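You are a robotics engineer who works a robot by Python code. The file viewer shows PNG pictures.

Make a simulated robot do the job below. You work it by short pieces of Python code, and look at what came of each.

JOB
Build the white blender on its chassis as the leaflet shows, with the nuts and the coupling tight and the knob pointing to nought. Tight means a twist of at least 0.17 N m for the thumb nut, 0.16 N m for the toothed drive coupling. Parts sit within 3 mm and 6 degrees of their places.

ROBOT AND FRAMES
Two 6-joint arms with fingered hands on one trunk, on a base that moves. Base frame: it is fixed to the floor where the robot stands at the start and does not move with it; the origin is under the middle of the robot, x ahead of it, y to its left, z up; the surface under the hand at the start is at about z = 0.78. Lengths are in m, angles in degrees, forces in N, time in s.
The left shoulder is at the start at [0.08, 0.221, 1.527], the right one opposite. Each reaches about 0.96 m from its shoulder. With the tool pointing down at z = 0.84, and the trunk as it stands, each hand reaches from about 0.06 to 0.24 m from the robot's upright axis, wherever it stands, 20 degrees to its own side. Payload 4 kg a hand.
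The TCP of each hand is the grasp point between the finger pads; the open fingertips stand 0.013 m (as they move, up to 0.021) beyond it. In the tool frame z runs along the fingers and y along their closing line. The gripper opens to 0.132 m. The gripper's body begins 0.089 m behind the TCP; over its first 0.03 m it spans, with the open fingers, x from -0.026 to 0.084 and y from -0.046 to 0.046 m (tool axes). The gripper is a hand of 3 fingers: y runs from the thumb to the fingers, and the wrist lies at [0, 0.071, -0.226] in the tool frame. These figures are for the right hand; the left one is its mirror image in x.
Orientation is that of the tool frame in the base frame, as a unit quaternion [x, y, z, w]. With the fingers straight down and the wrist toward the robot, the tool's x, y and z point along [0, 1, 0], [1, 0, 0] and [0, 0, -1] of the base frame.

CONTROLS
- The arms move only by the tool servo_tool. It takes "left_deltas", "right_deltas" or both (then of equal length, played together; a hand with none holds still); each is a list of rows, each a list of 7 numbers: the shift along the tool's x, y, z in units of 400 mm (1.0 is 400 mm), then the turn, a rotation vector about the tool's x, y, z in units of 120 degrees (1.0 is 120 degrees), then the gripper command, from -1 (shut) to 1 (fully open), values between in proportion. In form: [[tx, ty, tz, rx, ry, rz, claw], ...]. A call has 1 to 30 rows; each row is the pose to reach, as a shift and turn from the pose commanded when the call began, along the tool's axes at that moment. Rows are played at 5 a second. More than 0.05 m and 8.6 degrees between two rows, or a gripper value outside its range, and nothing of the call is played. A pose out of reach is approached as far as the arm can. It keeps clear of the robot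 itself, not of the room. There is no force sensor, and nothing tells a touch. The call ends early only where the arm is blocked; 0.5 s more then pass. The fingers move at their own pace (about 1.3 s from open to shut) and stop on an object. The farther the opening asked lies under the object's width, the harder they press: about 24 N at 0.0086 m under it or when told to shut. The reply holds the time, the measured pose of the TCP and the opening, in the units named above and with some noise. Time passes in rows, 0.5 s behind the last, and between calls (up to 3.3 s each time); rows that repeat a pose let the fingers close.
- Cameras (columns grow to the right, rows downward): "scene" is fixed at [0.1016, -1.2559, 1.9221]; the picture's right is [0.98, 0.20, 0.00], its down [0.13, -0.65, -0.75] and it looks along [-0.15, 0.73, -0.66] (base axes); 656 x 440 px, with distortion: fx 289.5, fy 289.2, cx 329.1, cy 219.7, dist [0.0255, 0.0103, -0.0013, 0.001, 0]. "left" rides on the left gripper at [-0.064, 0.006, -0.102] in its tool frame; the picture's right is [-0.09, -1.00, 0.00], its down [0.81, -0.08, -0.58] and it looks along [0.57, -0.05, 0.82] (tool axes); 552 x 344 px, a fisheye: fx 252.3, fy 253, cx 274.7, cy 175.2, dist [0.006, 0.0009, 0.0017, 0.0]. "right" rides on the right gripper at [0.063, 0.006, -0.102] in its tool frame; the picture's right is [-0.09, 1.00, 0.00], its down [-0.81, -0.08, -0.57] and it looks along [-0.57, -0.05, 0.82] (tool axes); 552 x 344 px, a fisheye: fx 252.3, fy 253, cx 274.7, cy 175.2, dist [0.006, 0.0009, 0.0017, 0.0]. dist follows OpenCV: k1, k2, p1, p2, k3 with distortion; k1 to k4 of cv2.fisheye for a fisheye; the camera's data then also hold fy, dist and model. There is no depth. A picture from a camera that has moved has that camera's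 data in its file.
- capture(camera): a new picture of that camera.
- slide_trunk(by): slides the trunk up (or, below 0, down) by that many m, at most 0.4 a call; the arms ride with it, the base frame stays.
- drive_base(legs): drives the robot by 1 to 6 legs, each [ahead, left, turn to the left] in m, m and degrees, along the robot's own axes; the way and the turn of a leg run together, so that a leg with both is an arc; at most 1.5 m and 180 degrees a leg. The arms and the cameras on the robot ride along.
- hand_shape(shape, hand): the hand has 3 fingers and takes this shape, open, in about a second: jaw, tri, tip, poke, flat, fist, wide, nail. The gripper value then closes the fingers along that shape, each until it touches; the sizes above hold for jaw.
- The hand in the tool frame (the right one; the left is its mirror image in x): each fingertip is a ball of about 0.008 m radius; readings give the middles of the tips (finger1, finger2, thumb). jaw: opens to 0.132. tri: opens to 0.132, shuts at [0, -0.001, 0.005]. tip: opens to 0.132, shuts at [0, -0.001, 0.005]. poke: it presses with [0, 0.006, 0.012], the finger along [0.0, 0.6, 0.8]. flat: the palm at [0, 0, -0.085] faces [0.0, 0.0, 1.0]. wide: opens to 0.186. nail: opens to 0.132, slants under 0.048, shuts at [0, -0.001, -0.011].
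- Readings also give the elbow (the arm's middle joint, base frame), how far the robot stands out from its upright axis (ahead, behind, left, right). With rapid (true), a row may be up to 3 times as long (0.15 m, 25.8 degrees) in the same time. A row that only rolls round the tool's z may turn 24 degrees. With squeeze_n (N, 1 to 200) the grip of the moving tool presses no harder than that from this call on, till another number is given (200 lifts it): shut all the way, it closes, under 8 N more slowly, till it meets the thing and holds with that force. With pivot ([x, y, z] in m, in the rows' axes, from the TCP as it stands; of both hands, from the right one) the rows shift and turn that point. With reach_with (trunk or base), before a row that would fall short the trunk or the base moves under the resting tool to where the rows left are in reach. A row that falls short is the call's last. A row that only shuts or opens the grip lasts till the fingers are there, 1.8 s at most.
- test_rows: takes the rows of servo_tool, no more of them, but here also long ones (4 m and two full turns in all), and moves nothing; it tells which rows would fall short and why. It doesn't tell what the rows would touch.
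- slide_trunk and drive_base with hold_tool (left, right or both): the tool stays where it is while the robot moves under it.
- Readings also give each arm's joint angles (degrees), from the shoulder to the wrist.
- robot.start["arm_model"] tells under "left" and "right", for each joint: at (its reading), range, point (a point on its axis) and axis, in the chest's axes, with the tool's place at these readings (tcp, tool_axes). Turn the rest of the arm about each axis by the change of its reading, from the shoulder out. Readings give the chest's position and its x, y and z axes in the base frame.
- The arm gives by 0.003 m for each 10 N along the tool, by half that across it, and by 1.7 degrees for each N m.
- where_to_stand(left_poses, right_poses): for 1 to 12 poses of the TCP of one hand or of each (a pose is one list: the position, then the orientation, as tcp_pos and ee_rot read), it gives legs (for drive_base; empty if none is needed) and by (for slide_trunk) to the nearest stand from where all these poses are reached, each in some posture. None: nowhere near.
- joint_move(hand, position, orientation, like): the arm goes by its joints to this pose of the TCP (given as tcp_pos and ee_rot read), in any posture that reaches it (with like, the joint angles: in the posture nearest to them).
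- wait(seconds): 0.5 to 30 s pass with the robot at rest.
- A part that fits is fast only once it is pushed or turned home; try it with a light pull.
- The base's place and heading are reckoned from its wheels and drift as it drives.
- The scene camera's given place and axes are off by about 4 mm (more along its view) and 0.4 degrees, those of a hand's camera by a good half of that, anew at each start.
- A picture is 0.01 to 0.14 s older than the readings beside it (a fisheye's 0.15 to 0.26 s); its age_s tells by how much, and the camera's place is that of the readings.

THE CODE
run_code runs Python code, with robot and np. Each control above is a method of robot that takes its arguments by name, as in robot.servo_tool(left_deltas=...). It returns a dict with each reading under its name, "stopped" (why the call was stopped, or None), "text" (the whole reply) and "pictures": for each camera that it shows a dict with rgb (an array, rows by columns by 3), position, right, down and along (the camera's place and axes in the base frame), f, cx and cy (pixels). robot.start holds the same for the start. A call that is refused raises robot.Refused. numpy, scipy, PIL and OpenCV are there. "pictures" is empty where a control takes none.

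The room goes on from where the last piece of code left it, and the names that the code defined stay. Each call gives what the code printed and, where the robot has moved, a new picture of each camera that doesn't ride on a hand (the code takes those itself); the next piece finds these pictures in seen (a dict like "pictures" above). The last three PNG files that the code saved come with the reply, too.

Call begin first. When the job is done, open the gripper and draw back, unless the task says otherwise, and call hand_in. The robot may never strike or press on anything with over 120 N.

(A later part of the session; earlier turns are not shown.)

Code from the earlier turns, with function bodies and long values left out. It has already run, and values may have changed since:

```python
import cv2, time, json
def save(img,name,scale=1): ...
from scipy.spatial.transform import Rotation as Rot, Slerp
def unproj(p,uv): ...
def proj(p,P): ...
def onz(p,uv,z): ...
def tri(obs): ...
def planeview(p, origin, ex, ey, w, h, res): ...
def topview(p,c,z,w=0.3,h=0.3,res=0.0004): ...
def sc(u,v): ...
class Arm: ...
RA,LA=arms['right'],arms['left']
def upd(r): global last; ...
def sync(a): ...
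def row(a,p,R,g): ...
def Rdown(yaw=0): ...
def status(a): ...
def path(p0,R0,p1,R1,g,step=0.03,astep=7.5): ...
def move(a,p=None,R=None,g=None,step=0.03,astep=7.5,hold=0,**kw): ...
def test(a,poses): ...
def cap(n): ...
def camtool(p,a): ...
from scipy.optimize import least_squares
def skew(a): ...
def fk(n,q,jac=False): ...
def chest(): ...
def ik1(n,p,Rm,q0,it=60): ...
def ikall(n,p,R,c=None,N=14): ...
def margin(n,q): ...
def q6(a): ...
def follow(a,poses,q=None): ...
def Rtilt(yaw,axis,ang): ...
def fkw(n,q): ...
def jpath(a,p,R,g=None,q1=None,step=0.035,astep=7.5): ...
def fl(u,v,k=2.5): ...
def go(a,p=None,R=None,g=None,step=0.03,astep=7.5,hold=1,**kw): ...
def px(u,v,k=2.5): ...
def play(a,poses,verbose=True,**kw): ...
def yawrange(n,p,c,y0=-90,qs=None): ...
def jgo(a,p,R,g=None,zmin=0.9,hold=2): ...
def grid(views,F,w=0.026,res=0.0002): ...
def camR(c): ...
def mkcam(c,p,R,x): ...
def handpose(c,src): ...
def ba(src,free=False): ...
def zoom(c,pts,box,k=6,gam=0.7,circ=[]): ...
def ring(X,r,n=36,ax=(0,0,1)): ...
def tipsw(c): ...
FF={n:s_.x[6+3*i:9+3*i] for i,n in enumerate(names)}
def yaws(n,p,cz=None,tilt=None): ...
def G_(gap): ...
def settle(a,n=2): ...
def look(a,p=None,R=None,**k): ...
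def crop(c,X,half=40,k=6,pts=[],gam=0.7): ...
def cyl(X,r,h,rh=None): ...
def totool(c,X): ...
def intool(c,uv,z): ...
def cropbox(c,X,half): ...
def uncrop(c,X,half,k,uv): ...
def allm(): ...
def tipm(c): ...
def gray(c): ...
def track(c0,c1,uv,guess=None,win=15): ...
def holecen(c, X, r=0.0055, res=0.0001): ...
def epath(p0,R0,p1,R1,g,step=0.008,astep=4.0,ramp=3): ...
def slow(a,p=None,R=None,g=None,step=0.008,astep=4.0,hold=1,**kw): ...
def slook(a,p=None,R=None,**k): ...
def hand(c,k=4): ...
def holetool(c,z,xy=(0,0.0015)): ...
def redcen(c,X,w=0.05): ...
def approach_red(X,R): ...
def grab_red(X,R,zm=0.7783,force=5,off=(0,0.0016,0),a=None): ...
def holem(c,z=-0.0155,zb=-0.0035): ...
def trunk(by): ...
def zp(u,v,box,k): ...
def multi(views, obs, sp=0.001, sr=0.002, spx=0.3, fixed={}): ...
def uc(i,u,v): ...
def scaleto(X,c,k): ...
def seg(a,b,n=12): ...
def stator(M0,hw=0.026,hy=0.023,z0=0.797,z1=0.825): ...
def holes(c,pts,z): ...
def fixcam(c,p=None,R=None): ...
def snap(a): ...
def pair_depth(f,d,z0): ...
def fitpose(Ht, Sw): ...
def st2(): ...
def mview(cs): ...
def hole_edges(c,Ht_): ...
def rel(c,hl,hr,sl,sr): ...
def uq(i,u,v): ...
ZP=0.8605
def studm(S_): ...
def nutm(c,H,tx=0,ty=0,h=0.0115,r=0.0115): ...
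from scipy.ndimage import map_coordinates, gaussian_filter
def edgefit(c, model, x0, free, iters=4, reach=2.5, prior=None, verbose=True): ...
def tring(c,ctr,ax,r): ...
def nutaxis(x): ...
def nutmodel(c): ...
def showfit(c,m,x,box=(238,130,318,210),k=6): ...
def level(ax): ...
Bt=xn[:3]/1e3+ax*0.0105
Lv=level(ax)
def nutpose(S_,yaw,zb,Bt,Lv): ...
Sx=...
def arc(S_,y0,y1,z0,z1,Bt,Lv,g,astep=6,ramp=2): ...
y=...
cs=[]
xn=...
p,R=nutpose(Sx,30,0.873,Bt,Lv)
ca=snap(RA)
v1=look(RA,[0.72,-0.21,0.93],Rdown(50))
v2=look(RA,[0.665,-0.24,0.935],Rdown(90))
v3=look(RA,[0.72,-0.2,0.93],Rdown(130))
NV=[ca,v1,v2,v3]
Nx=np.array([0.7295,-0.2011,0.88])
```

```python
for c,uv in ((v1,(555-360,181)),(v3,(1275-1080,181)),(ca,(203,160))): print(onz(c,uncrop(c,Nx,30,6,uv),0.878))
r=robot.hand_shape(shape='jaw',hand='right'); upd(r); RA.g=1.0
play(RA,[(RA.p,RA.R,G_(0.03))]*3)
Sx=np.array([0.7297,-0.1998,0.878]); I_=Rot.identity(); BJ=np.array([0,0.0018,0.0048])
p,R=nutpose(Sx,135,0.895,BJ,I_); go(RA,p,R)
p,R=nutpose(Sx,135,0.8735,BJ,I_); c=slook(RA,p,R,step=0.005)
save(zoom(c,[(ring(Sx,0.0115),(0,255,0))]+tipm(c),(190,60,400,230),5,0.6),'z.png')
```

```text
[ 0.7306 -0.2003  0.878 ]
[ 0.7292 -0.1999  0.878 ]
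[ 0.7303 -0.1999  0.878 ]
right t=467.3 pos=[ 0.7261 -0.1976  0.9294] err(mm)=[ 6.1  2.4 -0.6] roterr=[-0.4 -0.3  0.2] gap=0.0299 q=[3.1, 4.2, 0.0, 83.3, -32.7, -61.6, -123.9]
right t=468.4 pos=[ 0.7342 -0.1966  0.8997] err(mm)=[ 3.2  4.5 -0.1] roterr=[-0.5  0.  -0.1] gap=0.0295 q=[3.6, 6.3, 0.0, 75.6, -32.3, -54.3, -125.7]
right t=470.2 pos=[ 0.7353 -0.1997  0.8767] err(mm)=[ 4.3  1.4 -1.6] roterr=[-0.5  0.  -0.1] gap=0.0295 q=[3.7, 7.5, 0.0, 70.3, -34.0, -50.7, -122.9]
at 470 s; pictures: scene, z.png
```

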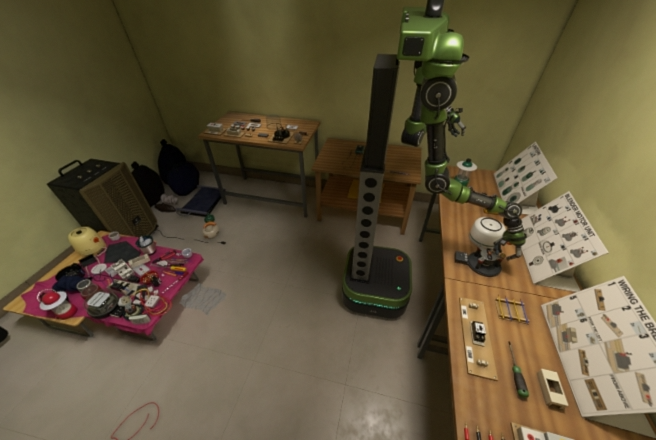

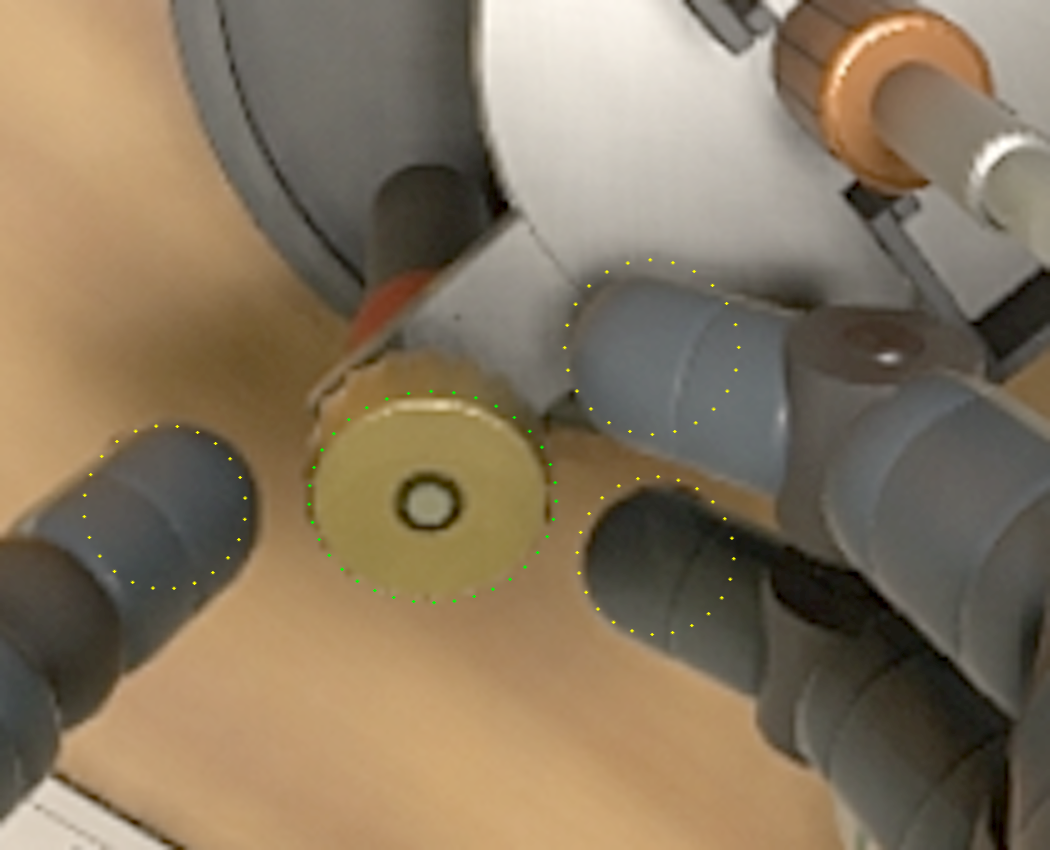

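```python
def stroke(S_,y0,y1,z,dz=0.0006,force=8,gopen=0.03,astep=7,back=True,B=None,pics=True):
    B=BJ if B is None else B
    p,R=nutpose(S_,y0,z,B,I_)
    ok=play(RA,[(p,R,-1)]*2,squeeze_n=force,verbose=False)
    c0=snap(RA) if pics else None
    ps=arc(S_,y0,y1,z,z-dz,B,I_,-1,astep=astep); ok=ok and play(RA,ps+[ps[-1]],verbose=False)
    info=(np.round((RA.mp-RA.p)*1e3,1).tolist(),round(float(np.degrees((RA.mR*RA.R.inv()).as_rotvec())[2]),2),RA.gap)
    c1=snap(RA) if pics else None
    ok=ok and play(RA,[(RA.p,RA.R,G_(gopen))]*2,verbose=False)
    if back and ok:
        ps=arc(S_,y1,y0,z-dz,z-dz,B,I_,G_(gopen),astep=8); ok=play(RA,ps+[ps[-1]],verbose=False)
    return ok,info,c0,c1
z=0.8735; ims=[]
for i in range(3):
    ok,info,c0,c1=stroke(Sx,135,25,z); z-=0.0003; print(ok,info)
    ims.append(np.vstack([zoom(c,[],(235,115,325,205),4,0.6) for c in (c0,c1)]))
    if not ok: break
c=snap(RA); ims.append(np.vstack([zoom(c,[],(235,115,325,205),4,0.6)]*2))
save(np.hstack(ims),'z.png')
```

```text
True ([4.8, 2.2, -0.4], 0.32, 0.0145)
True ([4.9, 2.3, 0.1], 0.32, 0.015)
True ([3.2, 3.9, -0.6], 0.16, 0.0162)
at 501 s; pictures: scene, z.png
```

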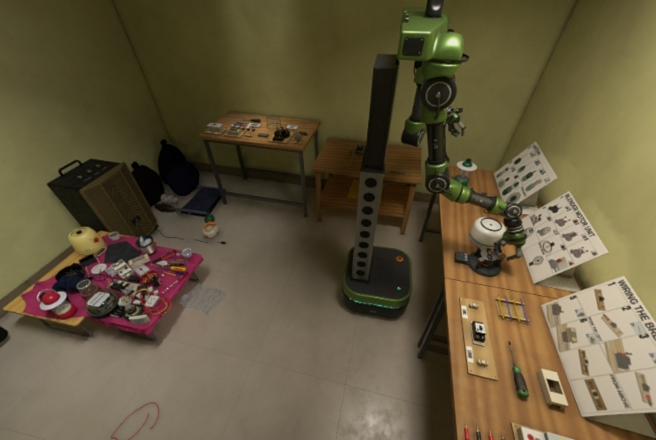

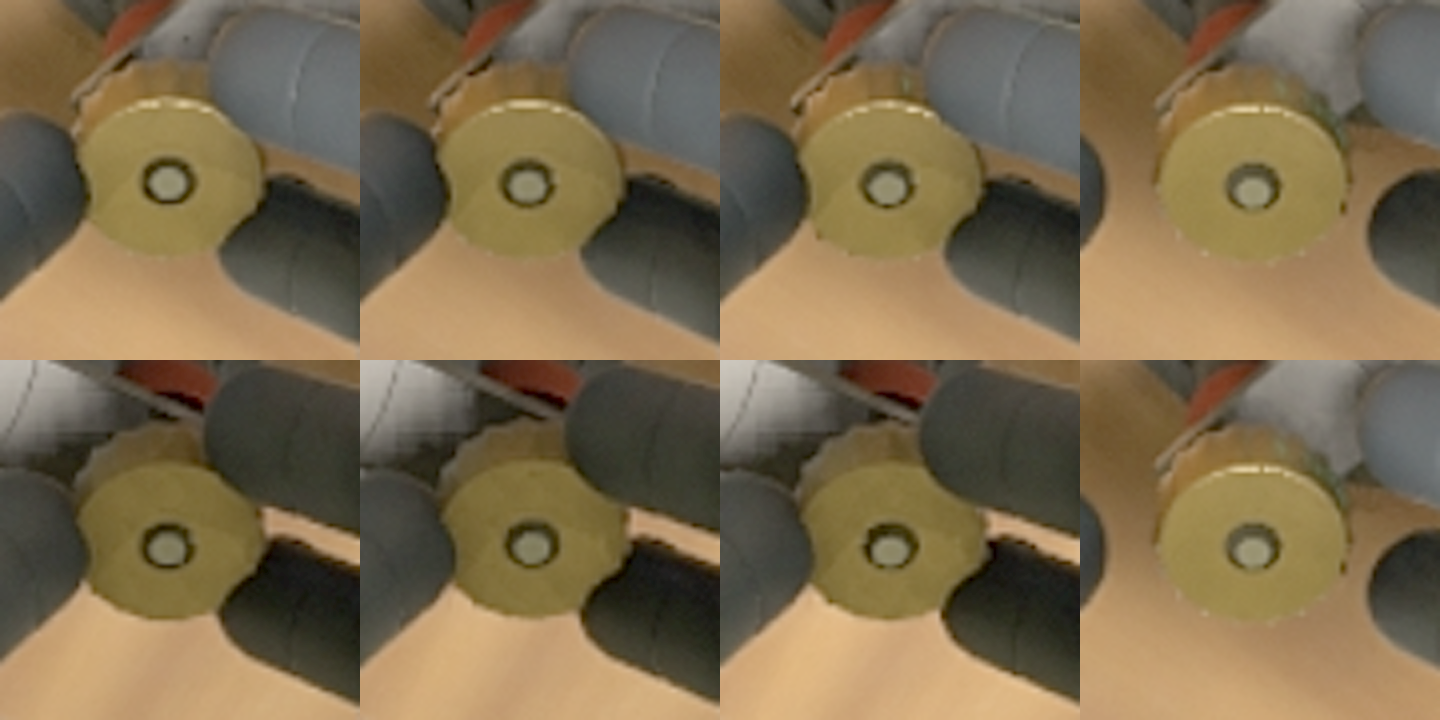

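```python
def protr(c,guess,show=False):
    # guess: tool-frame mm of nut top centre, and protrusion
    allk=np.ones(48,bool)
    def m(x): 
        ax=c['cR'].inv().apply([0,0,-1.])
        return [(tring(c,x[:3]/1e3,ax,0.0113),allk)]
    x=edgefit(c,m,guess[:3],[0,1,2],verbose=False,reach=3)
    # tip: brightest grey disc along the axis
    W=c['cp']+c['cR'].apply(x/1e3); im=c['rgb'].astype(float); blue=im[...,2]/(im.sum(-1)+1)*im.mean(-1)**0.7
    hs=np.arange(-2,11,0.1); sc=[]
    for h in hs:
        def s(r): uv=proj(c,ring(W+[0,0,h/1e3],r,16)); return map_coordinates(blue,[uv[:,1],uv[:,0]],order=1).mean()
        sc.append(s(0.0006)+s(0.0014)-2*s(0.0025))
    h=hs[int(np.argmax(sc))]
    return x,h,W
x,h,W=protr(c,np.array([0,1.8,0.])); print(x,h,W)
ims=[]; hist=[]
for i in range(6):
    ok,info,c0,c1=stroke(Sx,135,25,z); c=snap(RA); x,h,W=protr(c,x); hist.append(h)
    z=max(0.878-h/1e3-0.0045,0.8692); print(ok,info,np.round(x,1),round(h,1),W,round(z,4))
    ims.append(zoom(c,[],(235,115,325,205),3.5,0.6))
    if not ok: break
save(np.vstack([np.hstack(ims[:3]),np.hstack(ims[3:])]),'z.png')
```

```text
[-3.8807  2.2739  5.5244] 1.500000000000003 [ 0.7321 -0.1967  0.8716]
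True ([4.9, 2.9, 0.1], 0.16, 0.0128) [-3.1  1.9  6.4] 1.9 [ 0.7318 -0.1975  0.8704] 0.8716
True ([4.2, 1.0, -1.0], 0.07, 0.0131) [-4.1  1.7  5.6] 2.1 [ 0.7327 -0.197   0.8702] 0.8714
True ([3.8, 3.2, -0.8], 0.32, 0.0129) [-3.8  2.3  5. ] 2.4 [ 0.7321 -0.1968  0.8706] 0.8711
True ([4.7, 2.6, 0.4], 0.16, 0.013) [-3.3  1.7  5.1] 2.6 [ 0.7321 -0.1975  0.8702] 0.8709
True ([5.2, 2.6, 0.2], 0.16, 0.0137) [-4.1  2.7  7.2] 3.0 [ 0.732  -0.1962  0.8679] 0.8705
True ([4.9, 2.7, 0.8], 0.32, 0.0138) [-4.1  2.4  7. ] 3.3 [ 0.7322 -0.1965  0.8677] 0.8702
at 563 s; pictures: scene, z.png
```

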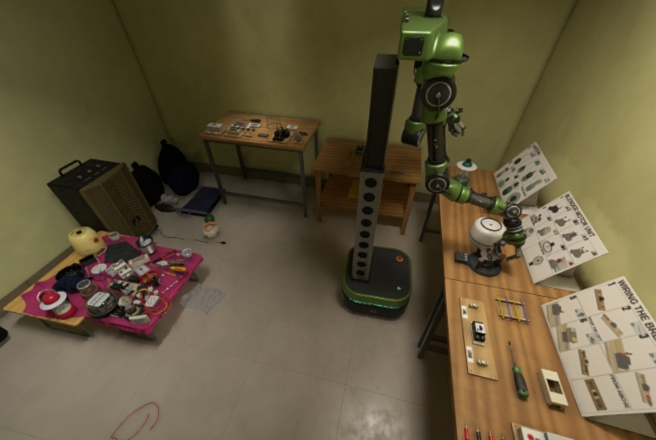

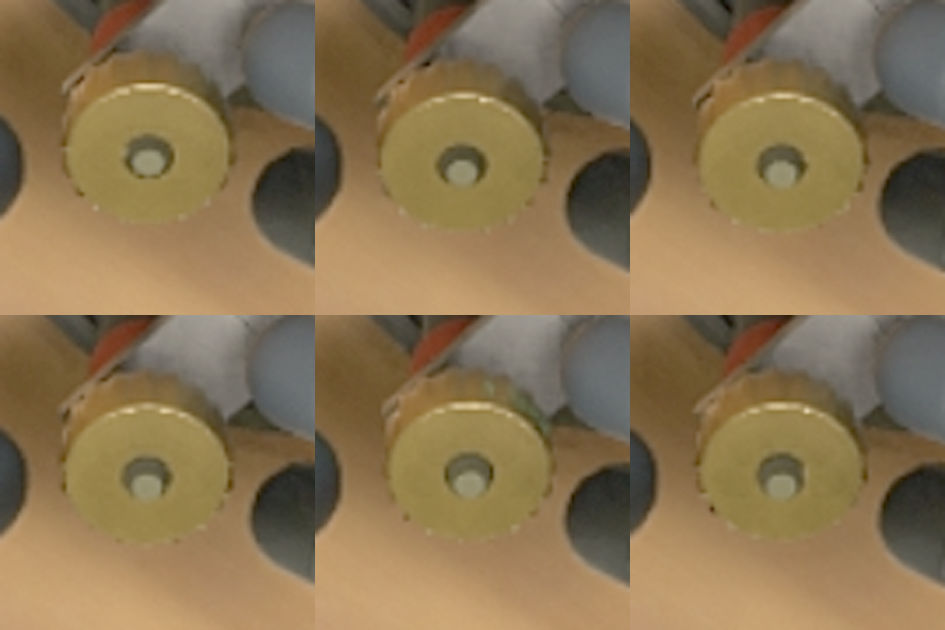

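```python
save(zoom(c,[],(130,80,490,300),3.5,0.6),'z.png'); print(RA.tips)
```

```text
[[ 0.0121  0.0232  0.0051]
 [-0.0121  0.0231  0.0047]
 [ 0.0005 -0.0241  0.0036]]
at 563 s; pictures: z.png
```

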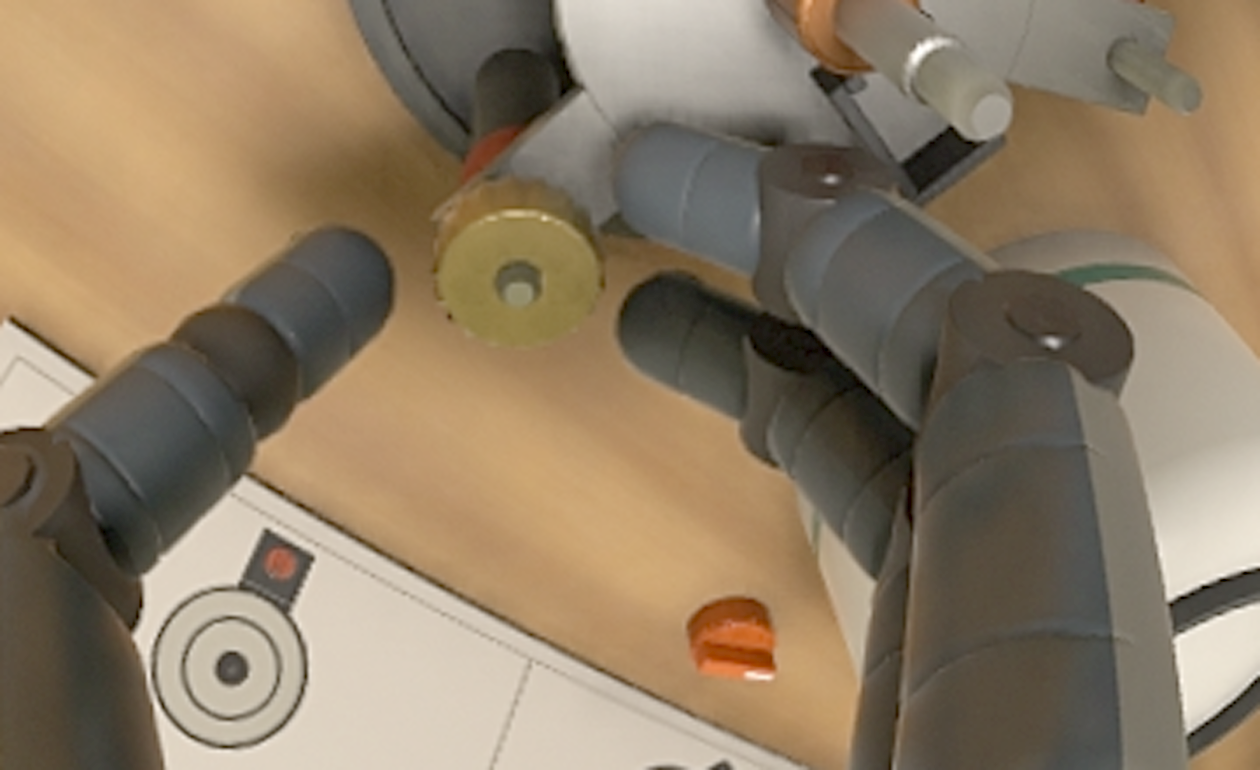

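```python
def inplane(c,uv,k,val):
    v=c['cR'].inv().apply(unproj(c,uv)[0]); o=totool(c,c['position']); return o+v*(val-o[k])/v[k]
print('distal',inplane(c,zp(830,172,(130,80),3.5),0,0.020),'middle',inplane(c,zp(1040,318,(130,80),3.5),0,0.0215),'thumb distal',inplane(c,zp(240,368,(130,80),3.5),0,0.0),'thumb mid',inplane(c,zp(5,478,(130,80),3.5),0,0.009))
def handpts(gap):
    t=gap/2+0.0085; out=[]
    for x,sg,dz in ((0.012,1,0.005),(-0.012,1,0.005),(0,-1,0.004)):
        J=np.array([[x,sg*t,dz],[x,sg*(t+0.0215),dz-0.0165],[x,sg*(t+0.036),dz-0.045],[x,sg*0.04,-0.095]]); rr=[0.008,0.0085,0.0105,0.0115]
        for k in range(3):
            for f in np.linspace(0,1,6): out.append(np.r_[J[k]*(1-f)+J[k+1]*f,rr[k]*(1-f)+rr[k+1]*f])
    return np.array(out)
def sdbox(P,c,h): q=np.abs(P-c)-h; return np.linalg.norm(np.maximum(q,0),axis=-1)+np.minimum(q.max(-1),0)
def sdcyl(P,c,r,z0,z1):
    q=np.stack([np.linalg.norm(P[:,:2]-c,axis=1)-r,np.abs(P[:,2]-(z0+z1)/2)-(z1-z0)/2],1); return np.linalg.norm(np.maximum(q,0),axis=1)+np.minimum(q.max(1),0)
STUD={'F':0.,'L':130.4,'R':-130.4}
def sdmotor(P,skip=None):
    d=[sdcyl(P,[0,0],0.035,0.8565,0.8605),sdcyl(P,[0,0],0.008,0.86,0.878),sdcyl(P,[0,0],0.0045,0.86,0.910)]
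    for s in (-1,1): d.append(sdbox(P,[0,s*0.0225,0.8655],[0.009,0.0117,0.005]))
    for n,a in STUD.items():
        Pl=Rot.from_euler('z',-a,degrees=True).apply(P); d.append(sdbox(Pl,[0.047,0,0.8585],[0.017,0.009,0.002]))
        if n!=skip: d.append(sdcyl(Pl,[0.055,0],0.012,0.86,0.878))
    return np.min(d,0)
def windows(n,z,clear=0.0012,gaps=(0.014,0.027)):
    S_=0.055*np.array([np.cos(np.radians(STUD[n])),np.sin(np.radians(STUD[n])),0]); out=[]
    for y in range(-180,180,2):
        p,R=nutpose(S_,y,z,BJ,I_); m=min((sdmotor(p+R.apply(h[:,:3]),n)-h[:,3]).min() for h in map(handpts,gaps))
        if m>clear: out.append(y-7)
    sg=[]
    for y in out:
        if sg and y-sg[-1][1]==2: sg[-1][1]=y
        else: sg.append([y,y])
    return sg
for n in 'FLR':
    for z in (0.874,0.872,0.870,0.868,0.866,0.8645): print(n,z,windows(n,z))
```

```text
distal [ 0.02    0.0385 -0.0149] middle [ 0.0215  0.0472 -0.0466] thumb distal [-0.     -0.0325 -0.0142] thumb mid [ 0.009  -0.0496 -0.0426]
F 0.874 [[-157, -25], [11, 143]]
F 0.872 [[-155, -25], [11, 141]]
F 0.87 [[-155, -25], [11, 141]]
F 0.868 [[-87, -57], [43, 73]]
F 0.866 [[-73, -73], [59, 59]]
F 0.8645 []
L 0.874 [[-187, -87], [-25, -25], [25, 107]]
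L 0.872 [[-185, -87], [27, 107]]
L 0.87 [[-183, -87], [27, 105]]
L 0.868 [[-183, -155], [43, 73]]
L 0.866 [[-171, -171]]
L 0.8645 []
R 0.874 [[-187, -187], [-121, -39], [11, 11], [73, 171]]
R 0.872 [[-121, -41], [73, 171]]
R 0.87 [[-119, -41], [73, 169]]
R 0.868 [[-87, -57], [141, 169]]
R 0.866 [[157, 157]]
R 0.8645 []
at 563 s; pictures: none, as the robot has not moved
```

```python
def handpts(gap):
    t=gap/2+0.0085; out=[]
    for x,sg,dz in ((0.012,1,0.005),(-0.012,1,0.005),(0,-1,0.004)):
        J=np.array([[x,sg*t,dz],[x,sg*(t+0.0155),dz-0.019],[x,sg*(t+0.026),dz-0.049],[x,sg*0.035,-0.095]]); rr=[0.008,0.0085,0.0105,0.0115]
        for k in range(3):
            for f in np.linspace(0,1,6): out.append(np.r_[J[k]*(1-f)+J[k+1]*f,rr[k]*(1-f)+rr[k+1]*f])
    return np.array(out)
def bgmask(c,Cc=(0.675,-0.195)):
    m=np.zeros((344,552),np.uint8); cv2.circle(m,(275,175),262,255,-1)
    cv2.fillPoly(m,[np.array([(90,344),(100,190),(215,120),(300,90),(400,100),(480,150),(490,344),(375,344),(370,250),(280,200),(200,240),(205,344)])],0)
    P=np.vstack([ring([*Cc,0.782],0.085,24),ring([*Cc,0.88],0.07,24),ring([Cc[0]-0.105,Cc[1]+0.013,0.782],0.045,12),ring([Cc[0]-0.105,Cc[1]+0.013,0.82],0.045,12)])
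    cv2.fillConvexPoly(m,cv2.convexHull(proj(c,P).astype(np.int32)),0); m[:8]=0; m[-8:]=0
    return m
def egomotion(c0,c1,verbose=False):
    # true small motion of the hand between two pictures at nearly the same commanded pose, minus the commanded one
    pts=cv2.goodFeaturesToTrack(gray(c0),300,0.01,6,mask=bgmask(c0))[:,0]
    v=unproj(c0,pts); t=np.where(v[:,2]<-0.05,(0.785-c0['position'][2])/np.minimum(v[:,2],-0.05),1.0); P=c0['position']+v*t[:,None]
    off=(P[:,0]<0.485); t=np.where(off,np.minimum(t*4,2.0),t); far=P[:,0]>0.89
    t=np.where(far,np.minimum(t,(0.92-c0['position'][0])/np.maximum(v[:,0],0.05)),t); P=c0['position']+v*t[:,None]
    uv=track(c0,c1,pts,proj(c1,P)); bk=track(c1,c0,uv,pts); good=np.linalg.norm(bk-pts,axis=1)<0.2
    P=P[good];uv=uv[good]
    def res(x): return np.r_[(proj(fixcam(c1,c1['cp']+x[:3]/1e3,Rot.from_rotvec(np.radians(x[3:]))*c1['cR']),P)-uv).ravel(),x[:3]*0.05]
    s=least_squares(res,np.zeros(6),loss='cauchy',f_scale=0.15)
    return np.round(s.x,2),len(P)
def tipxy(c0,c1,X):
    uv=track(c0,c1,[proj(c0,X)],[proj(c1,X)],win=21); return np.round((onz(c1,uv,X[2])-X)[:2]*1e3,1)
cref=c; TIP=onz(c,zp(990,115,(130,80),3.5),0.909); print(TIP)
ends=[]; ims=[]
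for i in range(9):
    ok,info,c0,c1=stroke(Sx,135,25,z); c=snap(RA); x,h,W=protr(c,x); hist.append(h); ends.append(c1)
    z=max(0.878-h/1e3-0.0045,0.8695); e=egomotion(ends[0],c1); tp=tipxy(cref,c,TIP); print(ok,info,'h',round(h,1),'z',round(z,4),'lag',e,'shaft',tp)
    ims.append(zoom(c1,[],(235,115,325,205),3,0.6))
    if not ok or np.abs(tp).max()>3: break
save(np.hstack(ims[::2]),'z.png')
```

```text
[ 0.6741 -0.1927  0.909 ]
True ([6.2, 0.1, 0.8], 0.67, 0.0148) h 3.7 z 0.8698 lag (array([0., 0., 0., 0., 0., 0.]), 136) shaft [  3.1 -11. ]
at 573 s; pictures: scene, z.png
```

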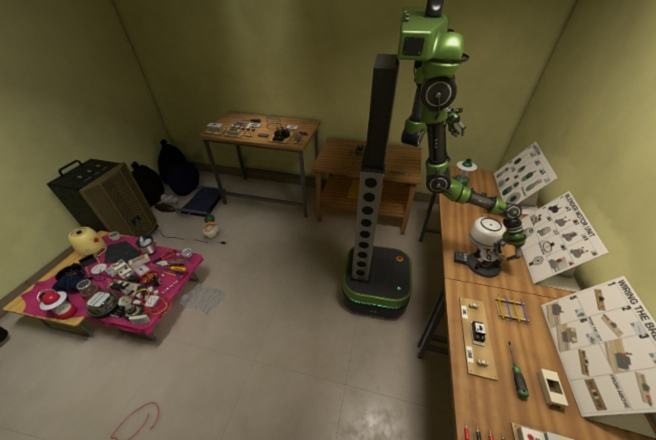

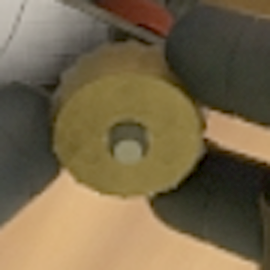

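```python
cend=c1
slow(RA,RA.p+[0,0,0.05],step=0.008)
v1=look(RA,[0.68,-0.18,0.95],Rtilt(100,'y',8))
save(np.hstack([cref['rgb'],c['rgb']]),'a.png',1.3)
save(zoom(v1,[(FF[k],(0,255,0)) for k in FF],(110,0,450,260),3.3,0.7),'z.png')
```

```text
right t=575.6 pos=[ 0.7368 -0.2001  0.9186] err(mm)=[ 5.8  1.  -0.1] roterr=[-0.2 -0.2  0. ] gap=0.0302 q=[4.0, 5.7, 0.0, 79.6, -30.5, -56.8, -128.4]
right t=577.3 pos=[ 0.6853 -0.1779  0.9512] err(mm)=[5.3 2.1 1.2] roterr=[-0.1 -0.3 -0.2] gap=0.0302 q=[-1.7, 7.7, 0.0, 82.5, -39.5, -90.9, -101.0]
at 577 s; pictures: scene, a.png, z.png
```

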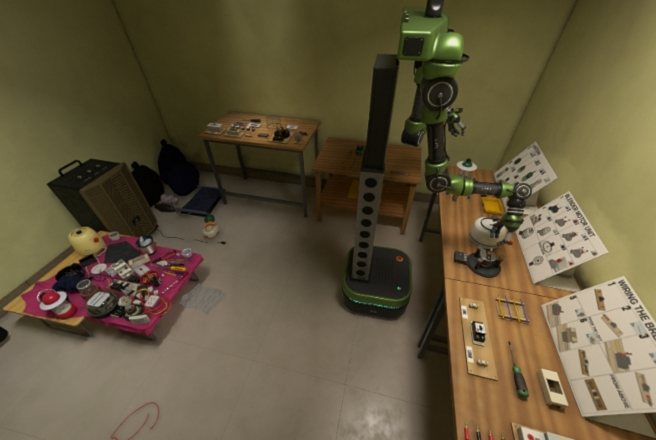

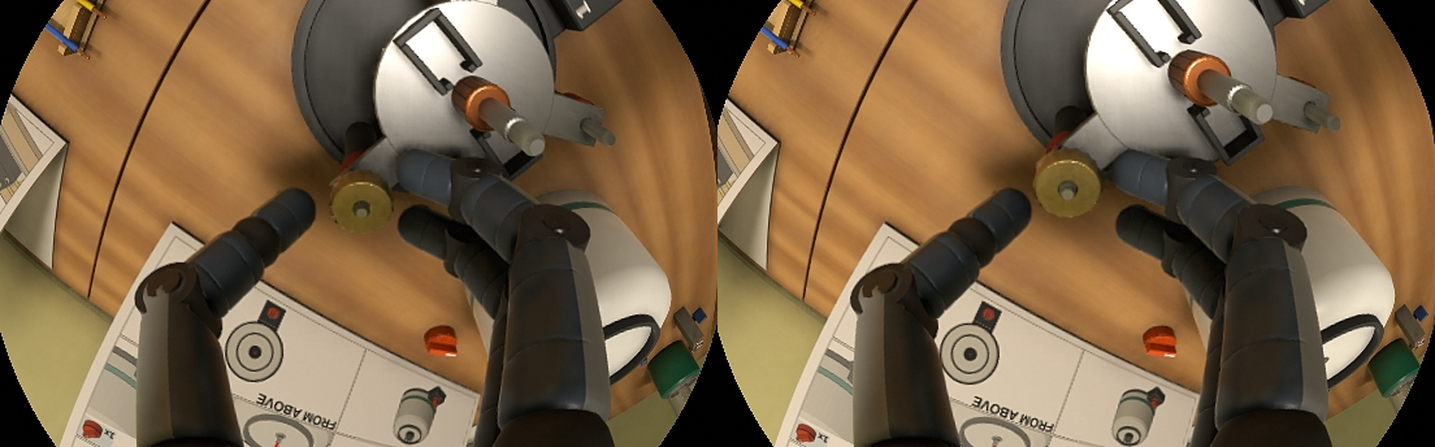

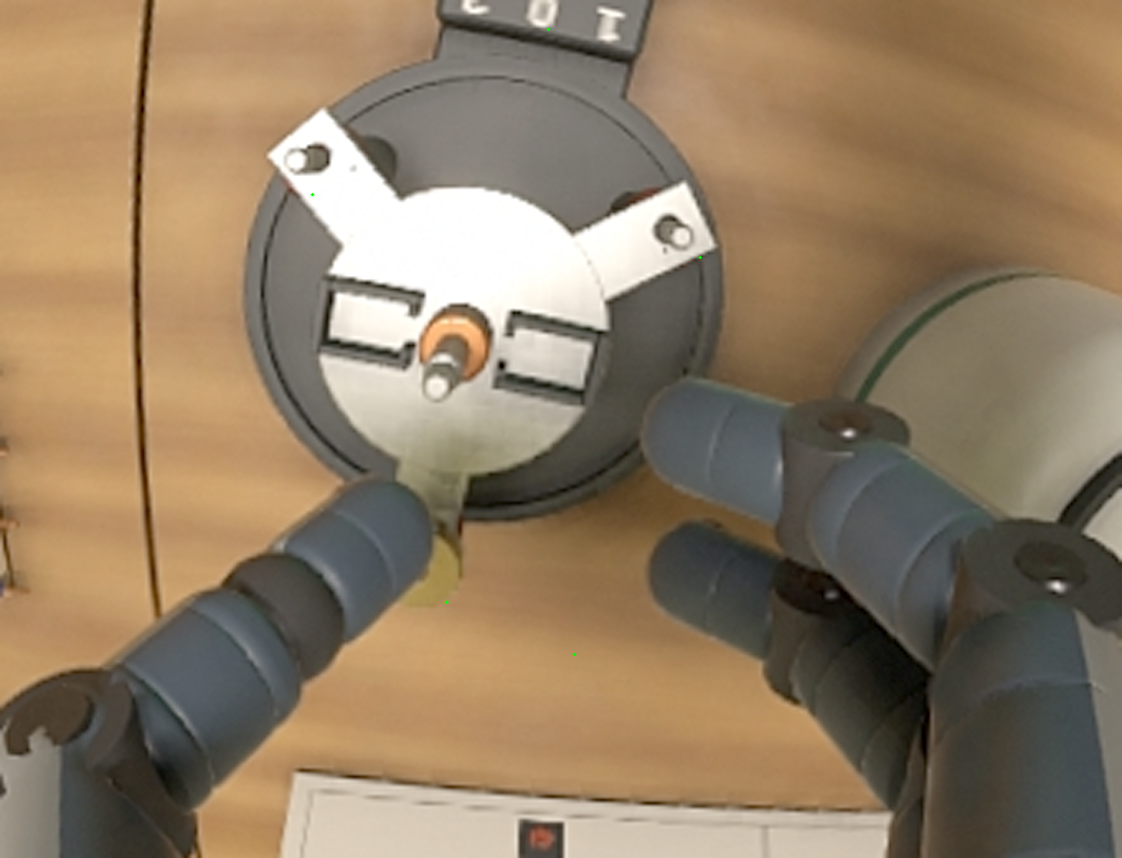

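```python
play(RA,[(RA.p,RA.R,G_(0.10))]*2)
v2=look(RA,[0.60,-0.20,0.935],Rdown(90))
v3=look(RA,[0.67,-0.27,0.93],Rdown(140))
Cc=np.array([0.668,-0.198,0.87])
save(np.hstack([crop(c_,Cc,75,4.5,gam=0.7) for c_ in (v2,v3)]),'z.png')
```

```text
right t=578.5 pos=[ 0.6854 -0.1778  0.9512] err(mm)=[5.4 2.2 1.2] roterr=[-0.2 -0.2 -0.1] gap=0.1017 q=[-1.7, 7.7, 0.0, 82.4, -39.5, -90.9, -101.1]
right t=580.2 pos=[ 0.6049 -0.1961  0.9349] err(mm)=[ 4.9  3.9 -0.1] roterr=[-0.2 -0.   0.3] gap=0.1017 q=[0.9, -7.3, 0.0, 96.5, -40.2, -88.7, -90.1]
right t=582.2 pos=[ 0.6744 -0.2678  0.9306] err(mm)=[4.4 2.2 0.6] roterr=[-0.4 -0.   0.1] gap=0.1017 q=[16.3, -2.7, 0.0, 91.1, -19.5, -52.2, -149.1]
at 582 s; pictures: scene, z.png
```

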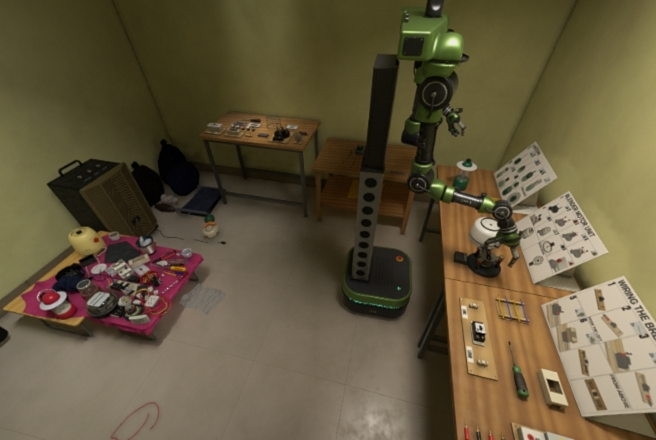

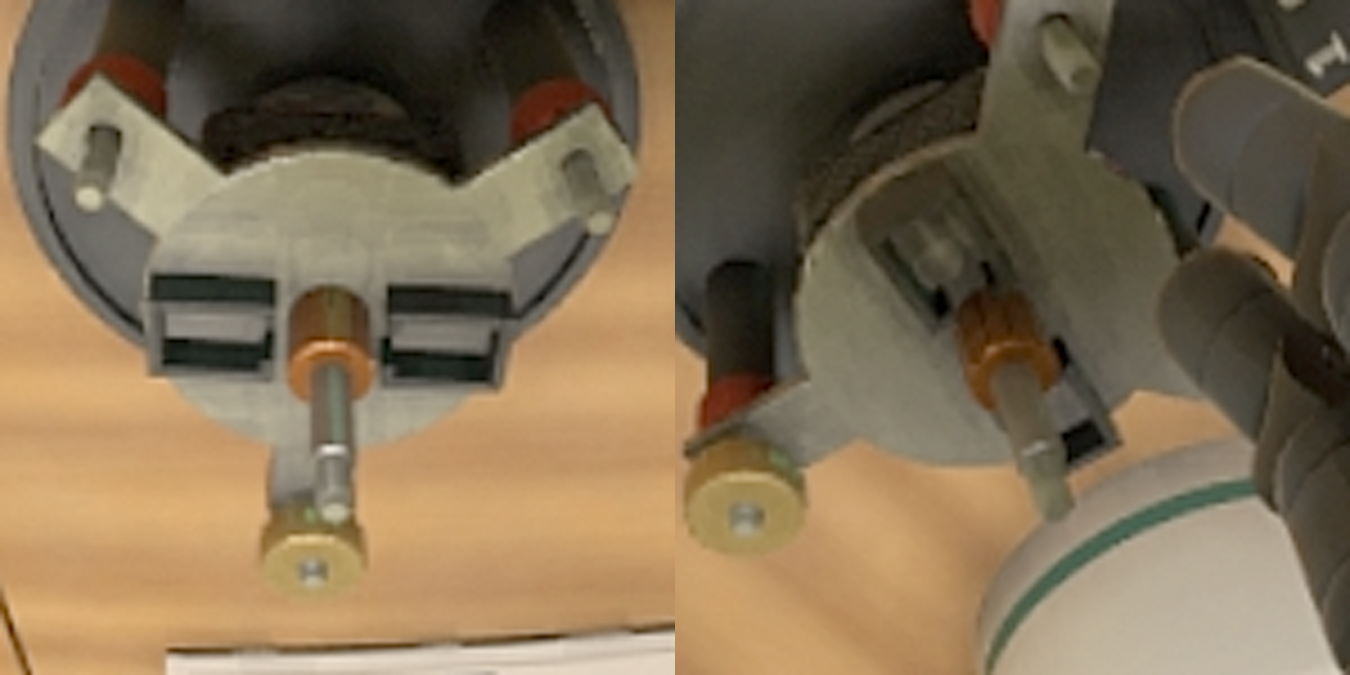

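```python
u1=lambda u,v:(0,zp(u,v,(110,0),3.3)); u2=lambda u,v:(1,uncrop(v2,Cc,75,4.5,(u,v))); u3=lambda u,v:(2,uncrop(v3,Cc,75,4.5,(u-675,v)))
st,vc=multi([v1,v2,v3],dict(sR=[u1(296,160),u2(89,199),u3(1083,77)],sL=[u1(680,236),u2(600,221)],tip=[u1(436,385),u2(336,508),u3(1057,508)],sF=[u2(313,574),u3(745,521)],
  cR1=[u1(267,156),u2(37,142)],cR2=[u1(324,108),u2(97,74)],cL1=[u1(688,181),u2(592,102)],jR1=[u1(343,246),u2(160,237),u3(979,133)],jR2=[u1(401,200),u2(224,176),u3(1089,149)],
  pk1=[u1(585,405),u2(503,393),u3(1124,444)],pk2=[u1(320,352),u2(148,378)],hR=[u1(316,156),u2(104,138),u3(1057,32)],hL=[u1(670,229),u2(578,163)]),sp=0.0008)
for n in st: print(n,st[n])
print(np.linalg.norm(st['sL']-st['sR']),np.linalg.norm(st['sL']-st['sF']),np.linalg.norm(st['sF']-st['sR']))
pz=np.mean([st[k][2] for k in ('cR1','cR2','cL1','jR1','jR2','hR','hL')]); print('plate',pz)
F_=st['sF']
save(np.hstack([crop(c_,F_,25,10,[(ring([F_[0],F_[1],F_[2]-0.0037],0.0112),(0,255,0)),(ring([F_[0],F_[1],pz],0.0118),(0,255,255))],0.6) for c_ in vc[1:]]),'z.png')
```

```text
rms px 1.48 max 6.19 shifts [[-1.1, 0.3, -1.5], [2.1, 1.5, -1.3], [-1.0, -1.8, 2.8]]
sR [ 0.6289 -0.2339  0.8799]
sL [ 0.6393 -0.1532  0.8821]
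tip [ 0.6697 -0.1985  0.9115]
sF [ 0.7297 -0.2066  0.8745]
cR1 [ 0.6269 -0.246   0.862 ]
cR2 [ 0.6157 -0.2331  0.8614]
cL1 [ 0.6272 -0.1503  0.8638]
jR1 [ 0.6493 -0.2279  0.8598]
jR2 [ 0.6371 -0.2139  0.8626]
pk1 [ 0.6738 -0.1689  0.8801]
pk2 [ 0.6716 -0.2309  0.8729]
hR [ 0.6277 -0.234   0.8622]
hL [ 0.6387 -0.1529  0.8642]
0.08135975903881322 0.1052373643740798 0.10455439432765341
plate 0.8622707636775476
at 582 s; pictures: z.png
```

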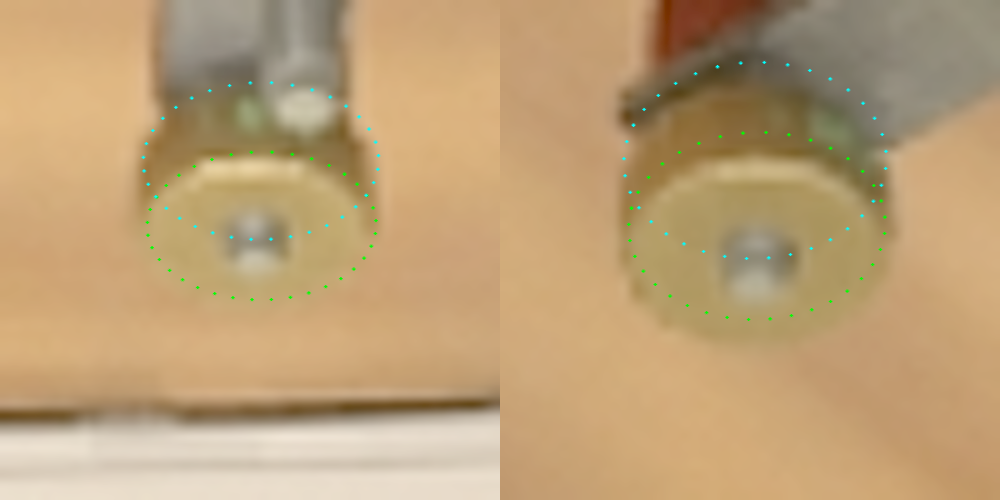

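```python
def windows(n,z,clear=0.001,gaps=(0.013,0.022),head=-7.4,off=(0,0)):
    S_=0.055*np.array([np.cos(np.radians(STUD[n])),np.sin(np.radians(STUD[n])),0]); out=[]; HP=[handpts(g) for g in gaps]
    for y in range(-180,180,2):
        p,R=nutpose(S_,y,z,BJ,I_); m=min((sdmotor(p+R.apply(h[:,:3]),n)-h[:,3]).min() for h in HP)
        if m>clear: out.append(y)
    sg=[]
    for y in out:
        if sg and y-sg[-1][1]==2: sg[-1][1]=y
        else: sg.append([y,y])
    return [[round(a+head),round(b+head)] for a,b in sg]
for n in 'FLR':
    for z in (0.868,0.867,0.866): print(n,z,windows(n,z),windows(n,z,0.0))
```

```text
F 0.868 [[-89, -55], [41, 75]] [[-101, -21], [7, 87]]
F 0.867 [[-79, -67], [53, 65]] [[-93, -55], [41, 79]]
F 0.866 [] [[-81, -65], [51, 67]]
L 0.868 [[-183, -155], [41, 75]] [[-187, -143], [31, 111]]
L 0.867 [[-177, -165], [51, 65]] [[-185, -151], [39, 75]]
L 0.866 [] [[-179, -163], [49, 67]]
R 0.868 [[-89, -55], [141, 169]] [[-187, -187], [-125, -45], [129, 171]]
R 0.867 [[-79, -65], [151, 163]] [[-89, -53], [137, 171]]
R 0.866 [] [[-81, -63], [149, 165]]
at 582 s; pictures: none, as the robot has not moved
```

```python
Sx=np.array([0.7245,-0.2052,0.878])
p,R=nutpose(Sx,135,0.92,BJ,I_); go(RA,p,R,g=G_(0.03))
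p,R=nutpose(Sx,135,0.878,BJ,I_); c=slook(RA,p,R,step=0.006)
def nutfind(c,ztop,guess=(0,1.8)):
    zt=(c['cp'][2]-ztop)*1e3; ax=c['cR'].inv().apply([0,0,-1.]); allk=np.ones(48,bool)
    # coarse: centroid of the brass top face
    W=c['cp']+c['cR'].apply([guess[0]/1e3,guess[1]/1e3,zt/1e3])
    im=topview(c,W,ztop,0.05,0.05,0.0004).astype(float); yl=((im[...,1]/(im[...,0]+1)>0.80)&(im[...,2]/(im[...,1]+1)<0.62)).astype(np.float32)
    k=np.zeros((55,55),np.float32); cv2.circle(k,(27,27),27,1,-1); sc=cv2.filter2D(yl,-1,k,borderType=cv2.BORDER_CONSTANT); j=np.unravel_index(np.argmax(cv2.GaussianBlur(sc,(0,0),2)),sc.shape); n=sc.shape[0]/2
    W=W+[-(j[0]-n)*0.0004,-(j[1]-n)*0.0004,0]; g=totool(c,W)*1e3
    m=lambda x:[(tring(c,x[:3]/1e3,ax,x[3]/1e3),allk)]
    x=edgefit(c,m,[*g,11.1],[0,1,3],verbose=False,reach=2.5); W=c['cp']+c['cR'].apply(x[:3]/1e3)
    return W,x
W,x=nutfind(c,0.8743); print(W,x)
save(zoom(c,[(ring(W,x[3]/1e3),(0,255,0))],(215,90,365,215),5,0.6),'z.png')
Sx=np.array([W[0],W[1],0.878]); seq=[]
for zb in (0.875,0.873,0.8715,0.870,0.8685,0.867):
    p,R=nutpose(Sx,135,zb,BJ,I_); c=slook(RA,p,R,step=0.0015,verbose=False); seq.append(c); print(zb,np.round((RA.mp-RA.p)*1e3,1),egomotion(seq[0],c),RA.tips[:,2])
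p,R=nutpose(Sx,135,0.876,BJ,I_); slow(RA,p,R,step=0.002)
```

```text
right t=583.6 pos=[ 0.7286 -0.2011  0.924 ] err(mm)=[ 2.8  5.4 -0.8] roterr=[-0.4 -0.3  0. ] gap=0.038 q=[4.3, 4.5, 0.0, 82.0, -30.3, -57.5, -129.2]
right t=586.2 pos=[ 0.7301 -0.2052  0.8826] err(mm)=[ 4.3  1.3 -0.2] roterr=[-0.4 -0.3  0. ] gap=0.0286 q=[4.6, 6.4, 0.0, 72.4, -33.0, -50.8, -124.7]
[ 0.7185 -0.2049  0.8743] [ 3.9945  6.2326  8.5    10.435 ]
0.875 [ 4.9  1.  -0.1] (array([0., 0., 0., 0., 0., 0.]), 130) [0.0054 0.0048 0.0046]
0.873 [ 3.4  1.8 -0.2] (array([ 0.42,  0.32, -0.23, -0.02,  0.03, -0.02]), 123) [0.0054 0.0048 0.0046]
0.8715 [5.2 1.8 0.3] (array([ 0.25, -0.54, -0.12,  0.01, -0.08, -0.01]), 117) [0.0054 0.0048 0.0046]
0.87 [6.3 1.4 1.9] (array([ 0.11,  0.52,  0.52, -0.02, -0.04, -0.02]), 116) [0.0054 0.0048 0.0046]
0.8685 [4.4 2.5 0.1] (array([ 0.24,  0.49, -0.19, -0.02,  0.06, -0.01]), 104) [0.0054 0.0048 0.0046]
0.867 [4.5 2.  1.8] (array([ 0.01,  0.5 ,  0.01, -0.03, -0.06, -0.03]), 109) [0.0047 0.0048 0.0046]
right t=595.6 pos=[ 0.7238 -0.2031  0.8817] err(mm)=[4.  3.1 0.9] roterr=[-0.4 -0.3  0. ] gap=0.0289 q=[4.7, 5.4, 0.0, 73.4, -33.0, -50.7, -124.6]
at 596 s; pictures: scene, z.png
```

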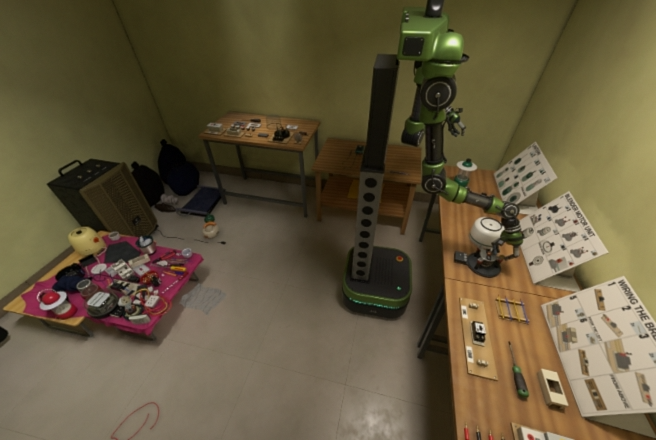

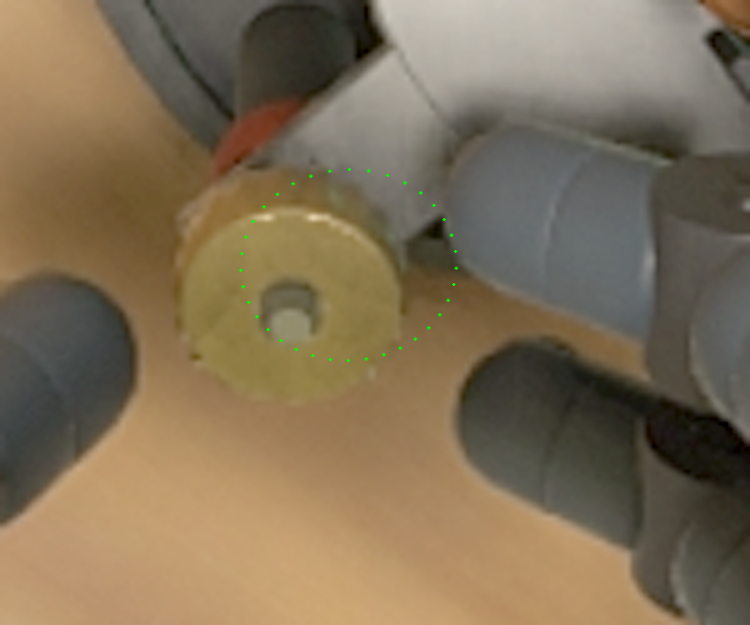

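```python
def motorm(C_,head):
    Rz=Rot.from_euler('z',head,degrees=True); W=lambda P:Rz.apply(P)+[C_[0],C_[1],0]; o=[(W(ring([0,0,0.8605],0.035,60)),(255,0,255)),(W(np.array([[0,0,0.909]])),(255,0,0))]
    for a in STUD.values():
        Ra=Rot.from_euler('z',a,degrees=True); o.append((W(Ra.apply(ring([0.055,0,0.878],0.002,10))),(0,255,0)))
    return o
cnow=snap(RA)
save(np.vstack([np.hstack([zoom(k,motorm((0.6753,-0.1935),-7),(40,0,500,260),1.5,0.6) for k in (c0,cend)]),np.hstack([zoom(k,motorm((0.6697,-0.1985),-7.4),(40,0,500,260),1.5,0.6) for k in (seq[0],cnow)])]),'z.png')
```

```text
at 596 s; pictures: z.png
```

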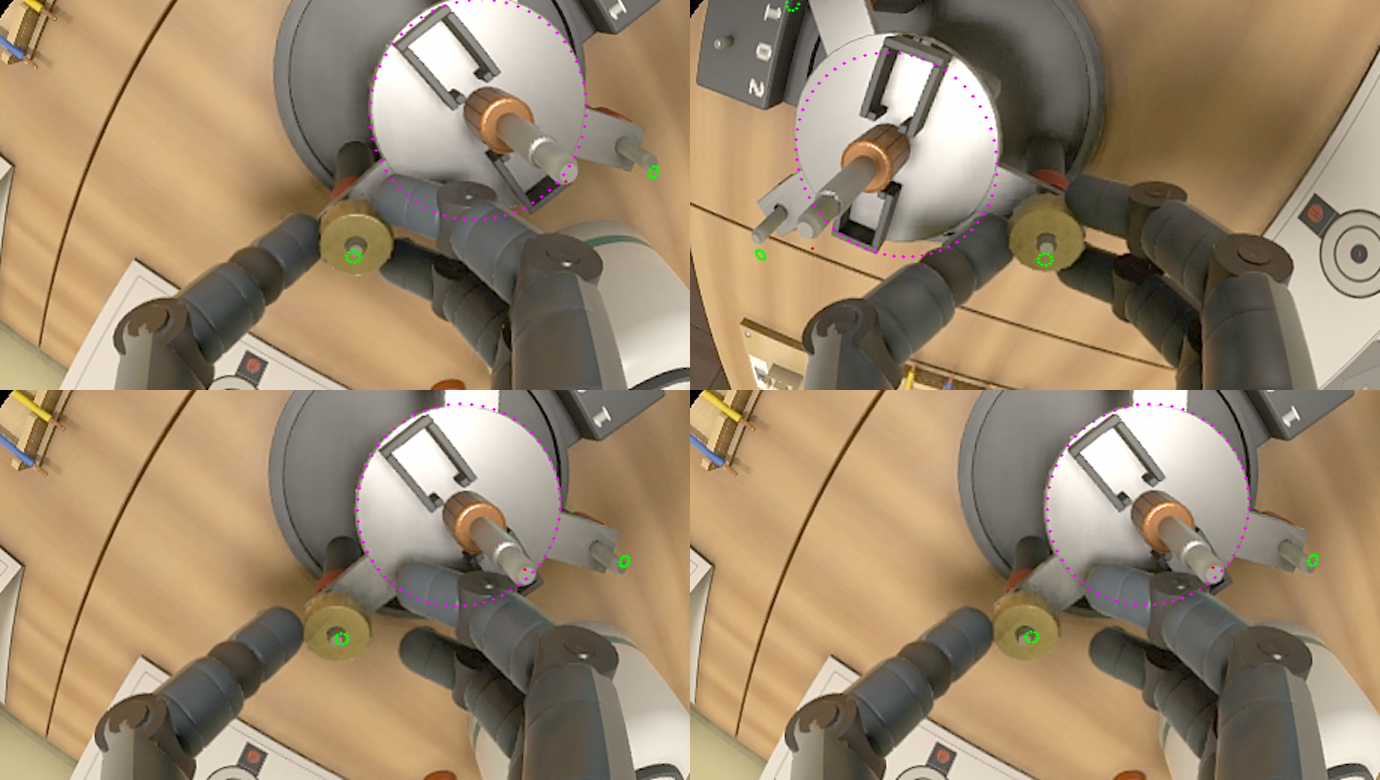

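```python
def nutfind(c,ztop,W0,span=0.009,r0=0.0112):
    res=0.0003; im=np.sqrt(topview(c,W0,ztop,0.05,0.05,res).astype(np.float32)); im=cv2.GaussianBlur(im,(0,0),1.2); n=im.shape[0]
    r=int(round(r0/res)); yy,xx=np.mgrid[-r-4:r+5,-r-4:r+5]; rr=np.hypot(xx,yy)
    kr=(np.abs(rr-r)<1.2).astype(np.float32); kr/=kr.sum(); ki=((rr>r*0.55)&(rr<r*0.88)).astype(np.float32); ki/=ki.sum()
    gx=np.stack([cv2.Sobel(im[...,k],cv2.CV_32F,1,0) for k in range(3)],-1); gy=np.stack([cv2.Sobel(im[...,k],cv2.CV_32F,0,1) for k in range(3)],-1)
    g=np.minimum(np.sqrt((gx**2+gy**2).sum(-1)),2.5)
    sc=cv2.filter2D(g,-1,kr)-1.5*cv2.filter2D(g,-1,ki)
    Y,X_=(np.mgrid[:n,:n]-n/2)*res; sc[np.hypot(X_,Y)>span]=-9; j=np.unravel_index(np.argmax(sc),sc.shape)
    W=np.array([W0[0]-Y[j],W0[1]-X_[j],ztop]); g_=totool(c,W)*1e3; ax=c['cR'].inv().apply([0,0,-1.]); allk=np.ones(48,bool)
    x=edgefit(c,lambda x:[(tring(c,x[:3]/1e3,ax,x[3]/1e3),allk)],[*g_,r0*1e3],[0,1,3],verbose=False,reach=1.5)
    return c['cp']+c['cR'].apply(x[:3]/1e3),x,float(sc[j])
def stick(c,W):
    im=c['rgb'].astype(float); blue=im[...,2]/(im.sum(-1)+1)*im.mean(-1)**0.7; hs=np.arange(-2,11,0.1); sc=[]
    for h in hs:
        def s(r): uv=proj(c,ring(W+[0,0,h/1e3],r,16)); return map_coordinates(blue,[uv[:,1],uv[:,0]],order=1).mean()
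        sc.append(s(0.0006)+s(0.0014)-2*s(0.0025))
    return round(float(hs[int(np.argmax(sc))]),1)
for k in (seq[0],seq[-1],cnow,cref):
    W,x,s=nutfind(k,0.8745,[0.7245,-0.2045]); print(W,x,s,stick(k,W))
W,x,s=nutfind(cnow,0.8745,[0.7245,-0.2045]); Sx=W.copy()
p,R=nutpose(Sx,128,0.8722,BJ,I_); ca=slook(RA,p,R,step=0.002)
ok,info,c0,c1=stroke(Sx,128,88,0.8722,dz=0.0001,astep=5); c=snap(RA); W,x,s=nutfind(c,0.8743,Sx); print(info,W,x,s,stick(c,W))
save(np.hstack([zoom(k,motorm((0.6697,-0.1985),-7.4)+[(ring(W,0.0112),(0,255,255))],(170,20,440,220),1.8,0.6) for k in (c0,c1,c)]),'z.png')
```

```text
[ 0.7259 -0.2066  0.8745] [-3.9727 -4.5871  5.3    10.7347] 1.0389976501464844 3.4
[ 0.7256 -0.2072  0.8745] [-3.3772 -4.7825 -2.7    10.7155] 1.443681240081787 3.5
[ 0.7264 -0.2067  0.8745] [-4.2299 -5.0303  6.3    10.7756] 0.9887974262237549 3.3
[ 0.729  -0.1992  0.8745] [ 0.0826  2.6723  0.2    10.5718] 1.0002769231796265 3.2
right t=597.5 pos=[ 0.7325 -0.2052  0.8765] err(mm)=[ 5.   2.9 -0.5] roterr=[-0.3 -0.1  0.2] gap=0.0288 q=[3.9, 8.0, 0.0, 69.5, -36.7, -54.3, -116.1]
([5.8, 1.6, 0.3], 0.17, 0.0131) [ 0.7271 -0.2067  0.8743] [-0.6161  1.331   2.6    10.7938] 1.0265789031982422 3.5
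at 605 s; pictures: scene, z.png
```

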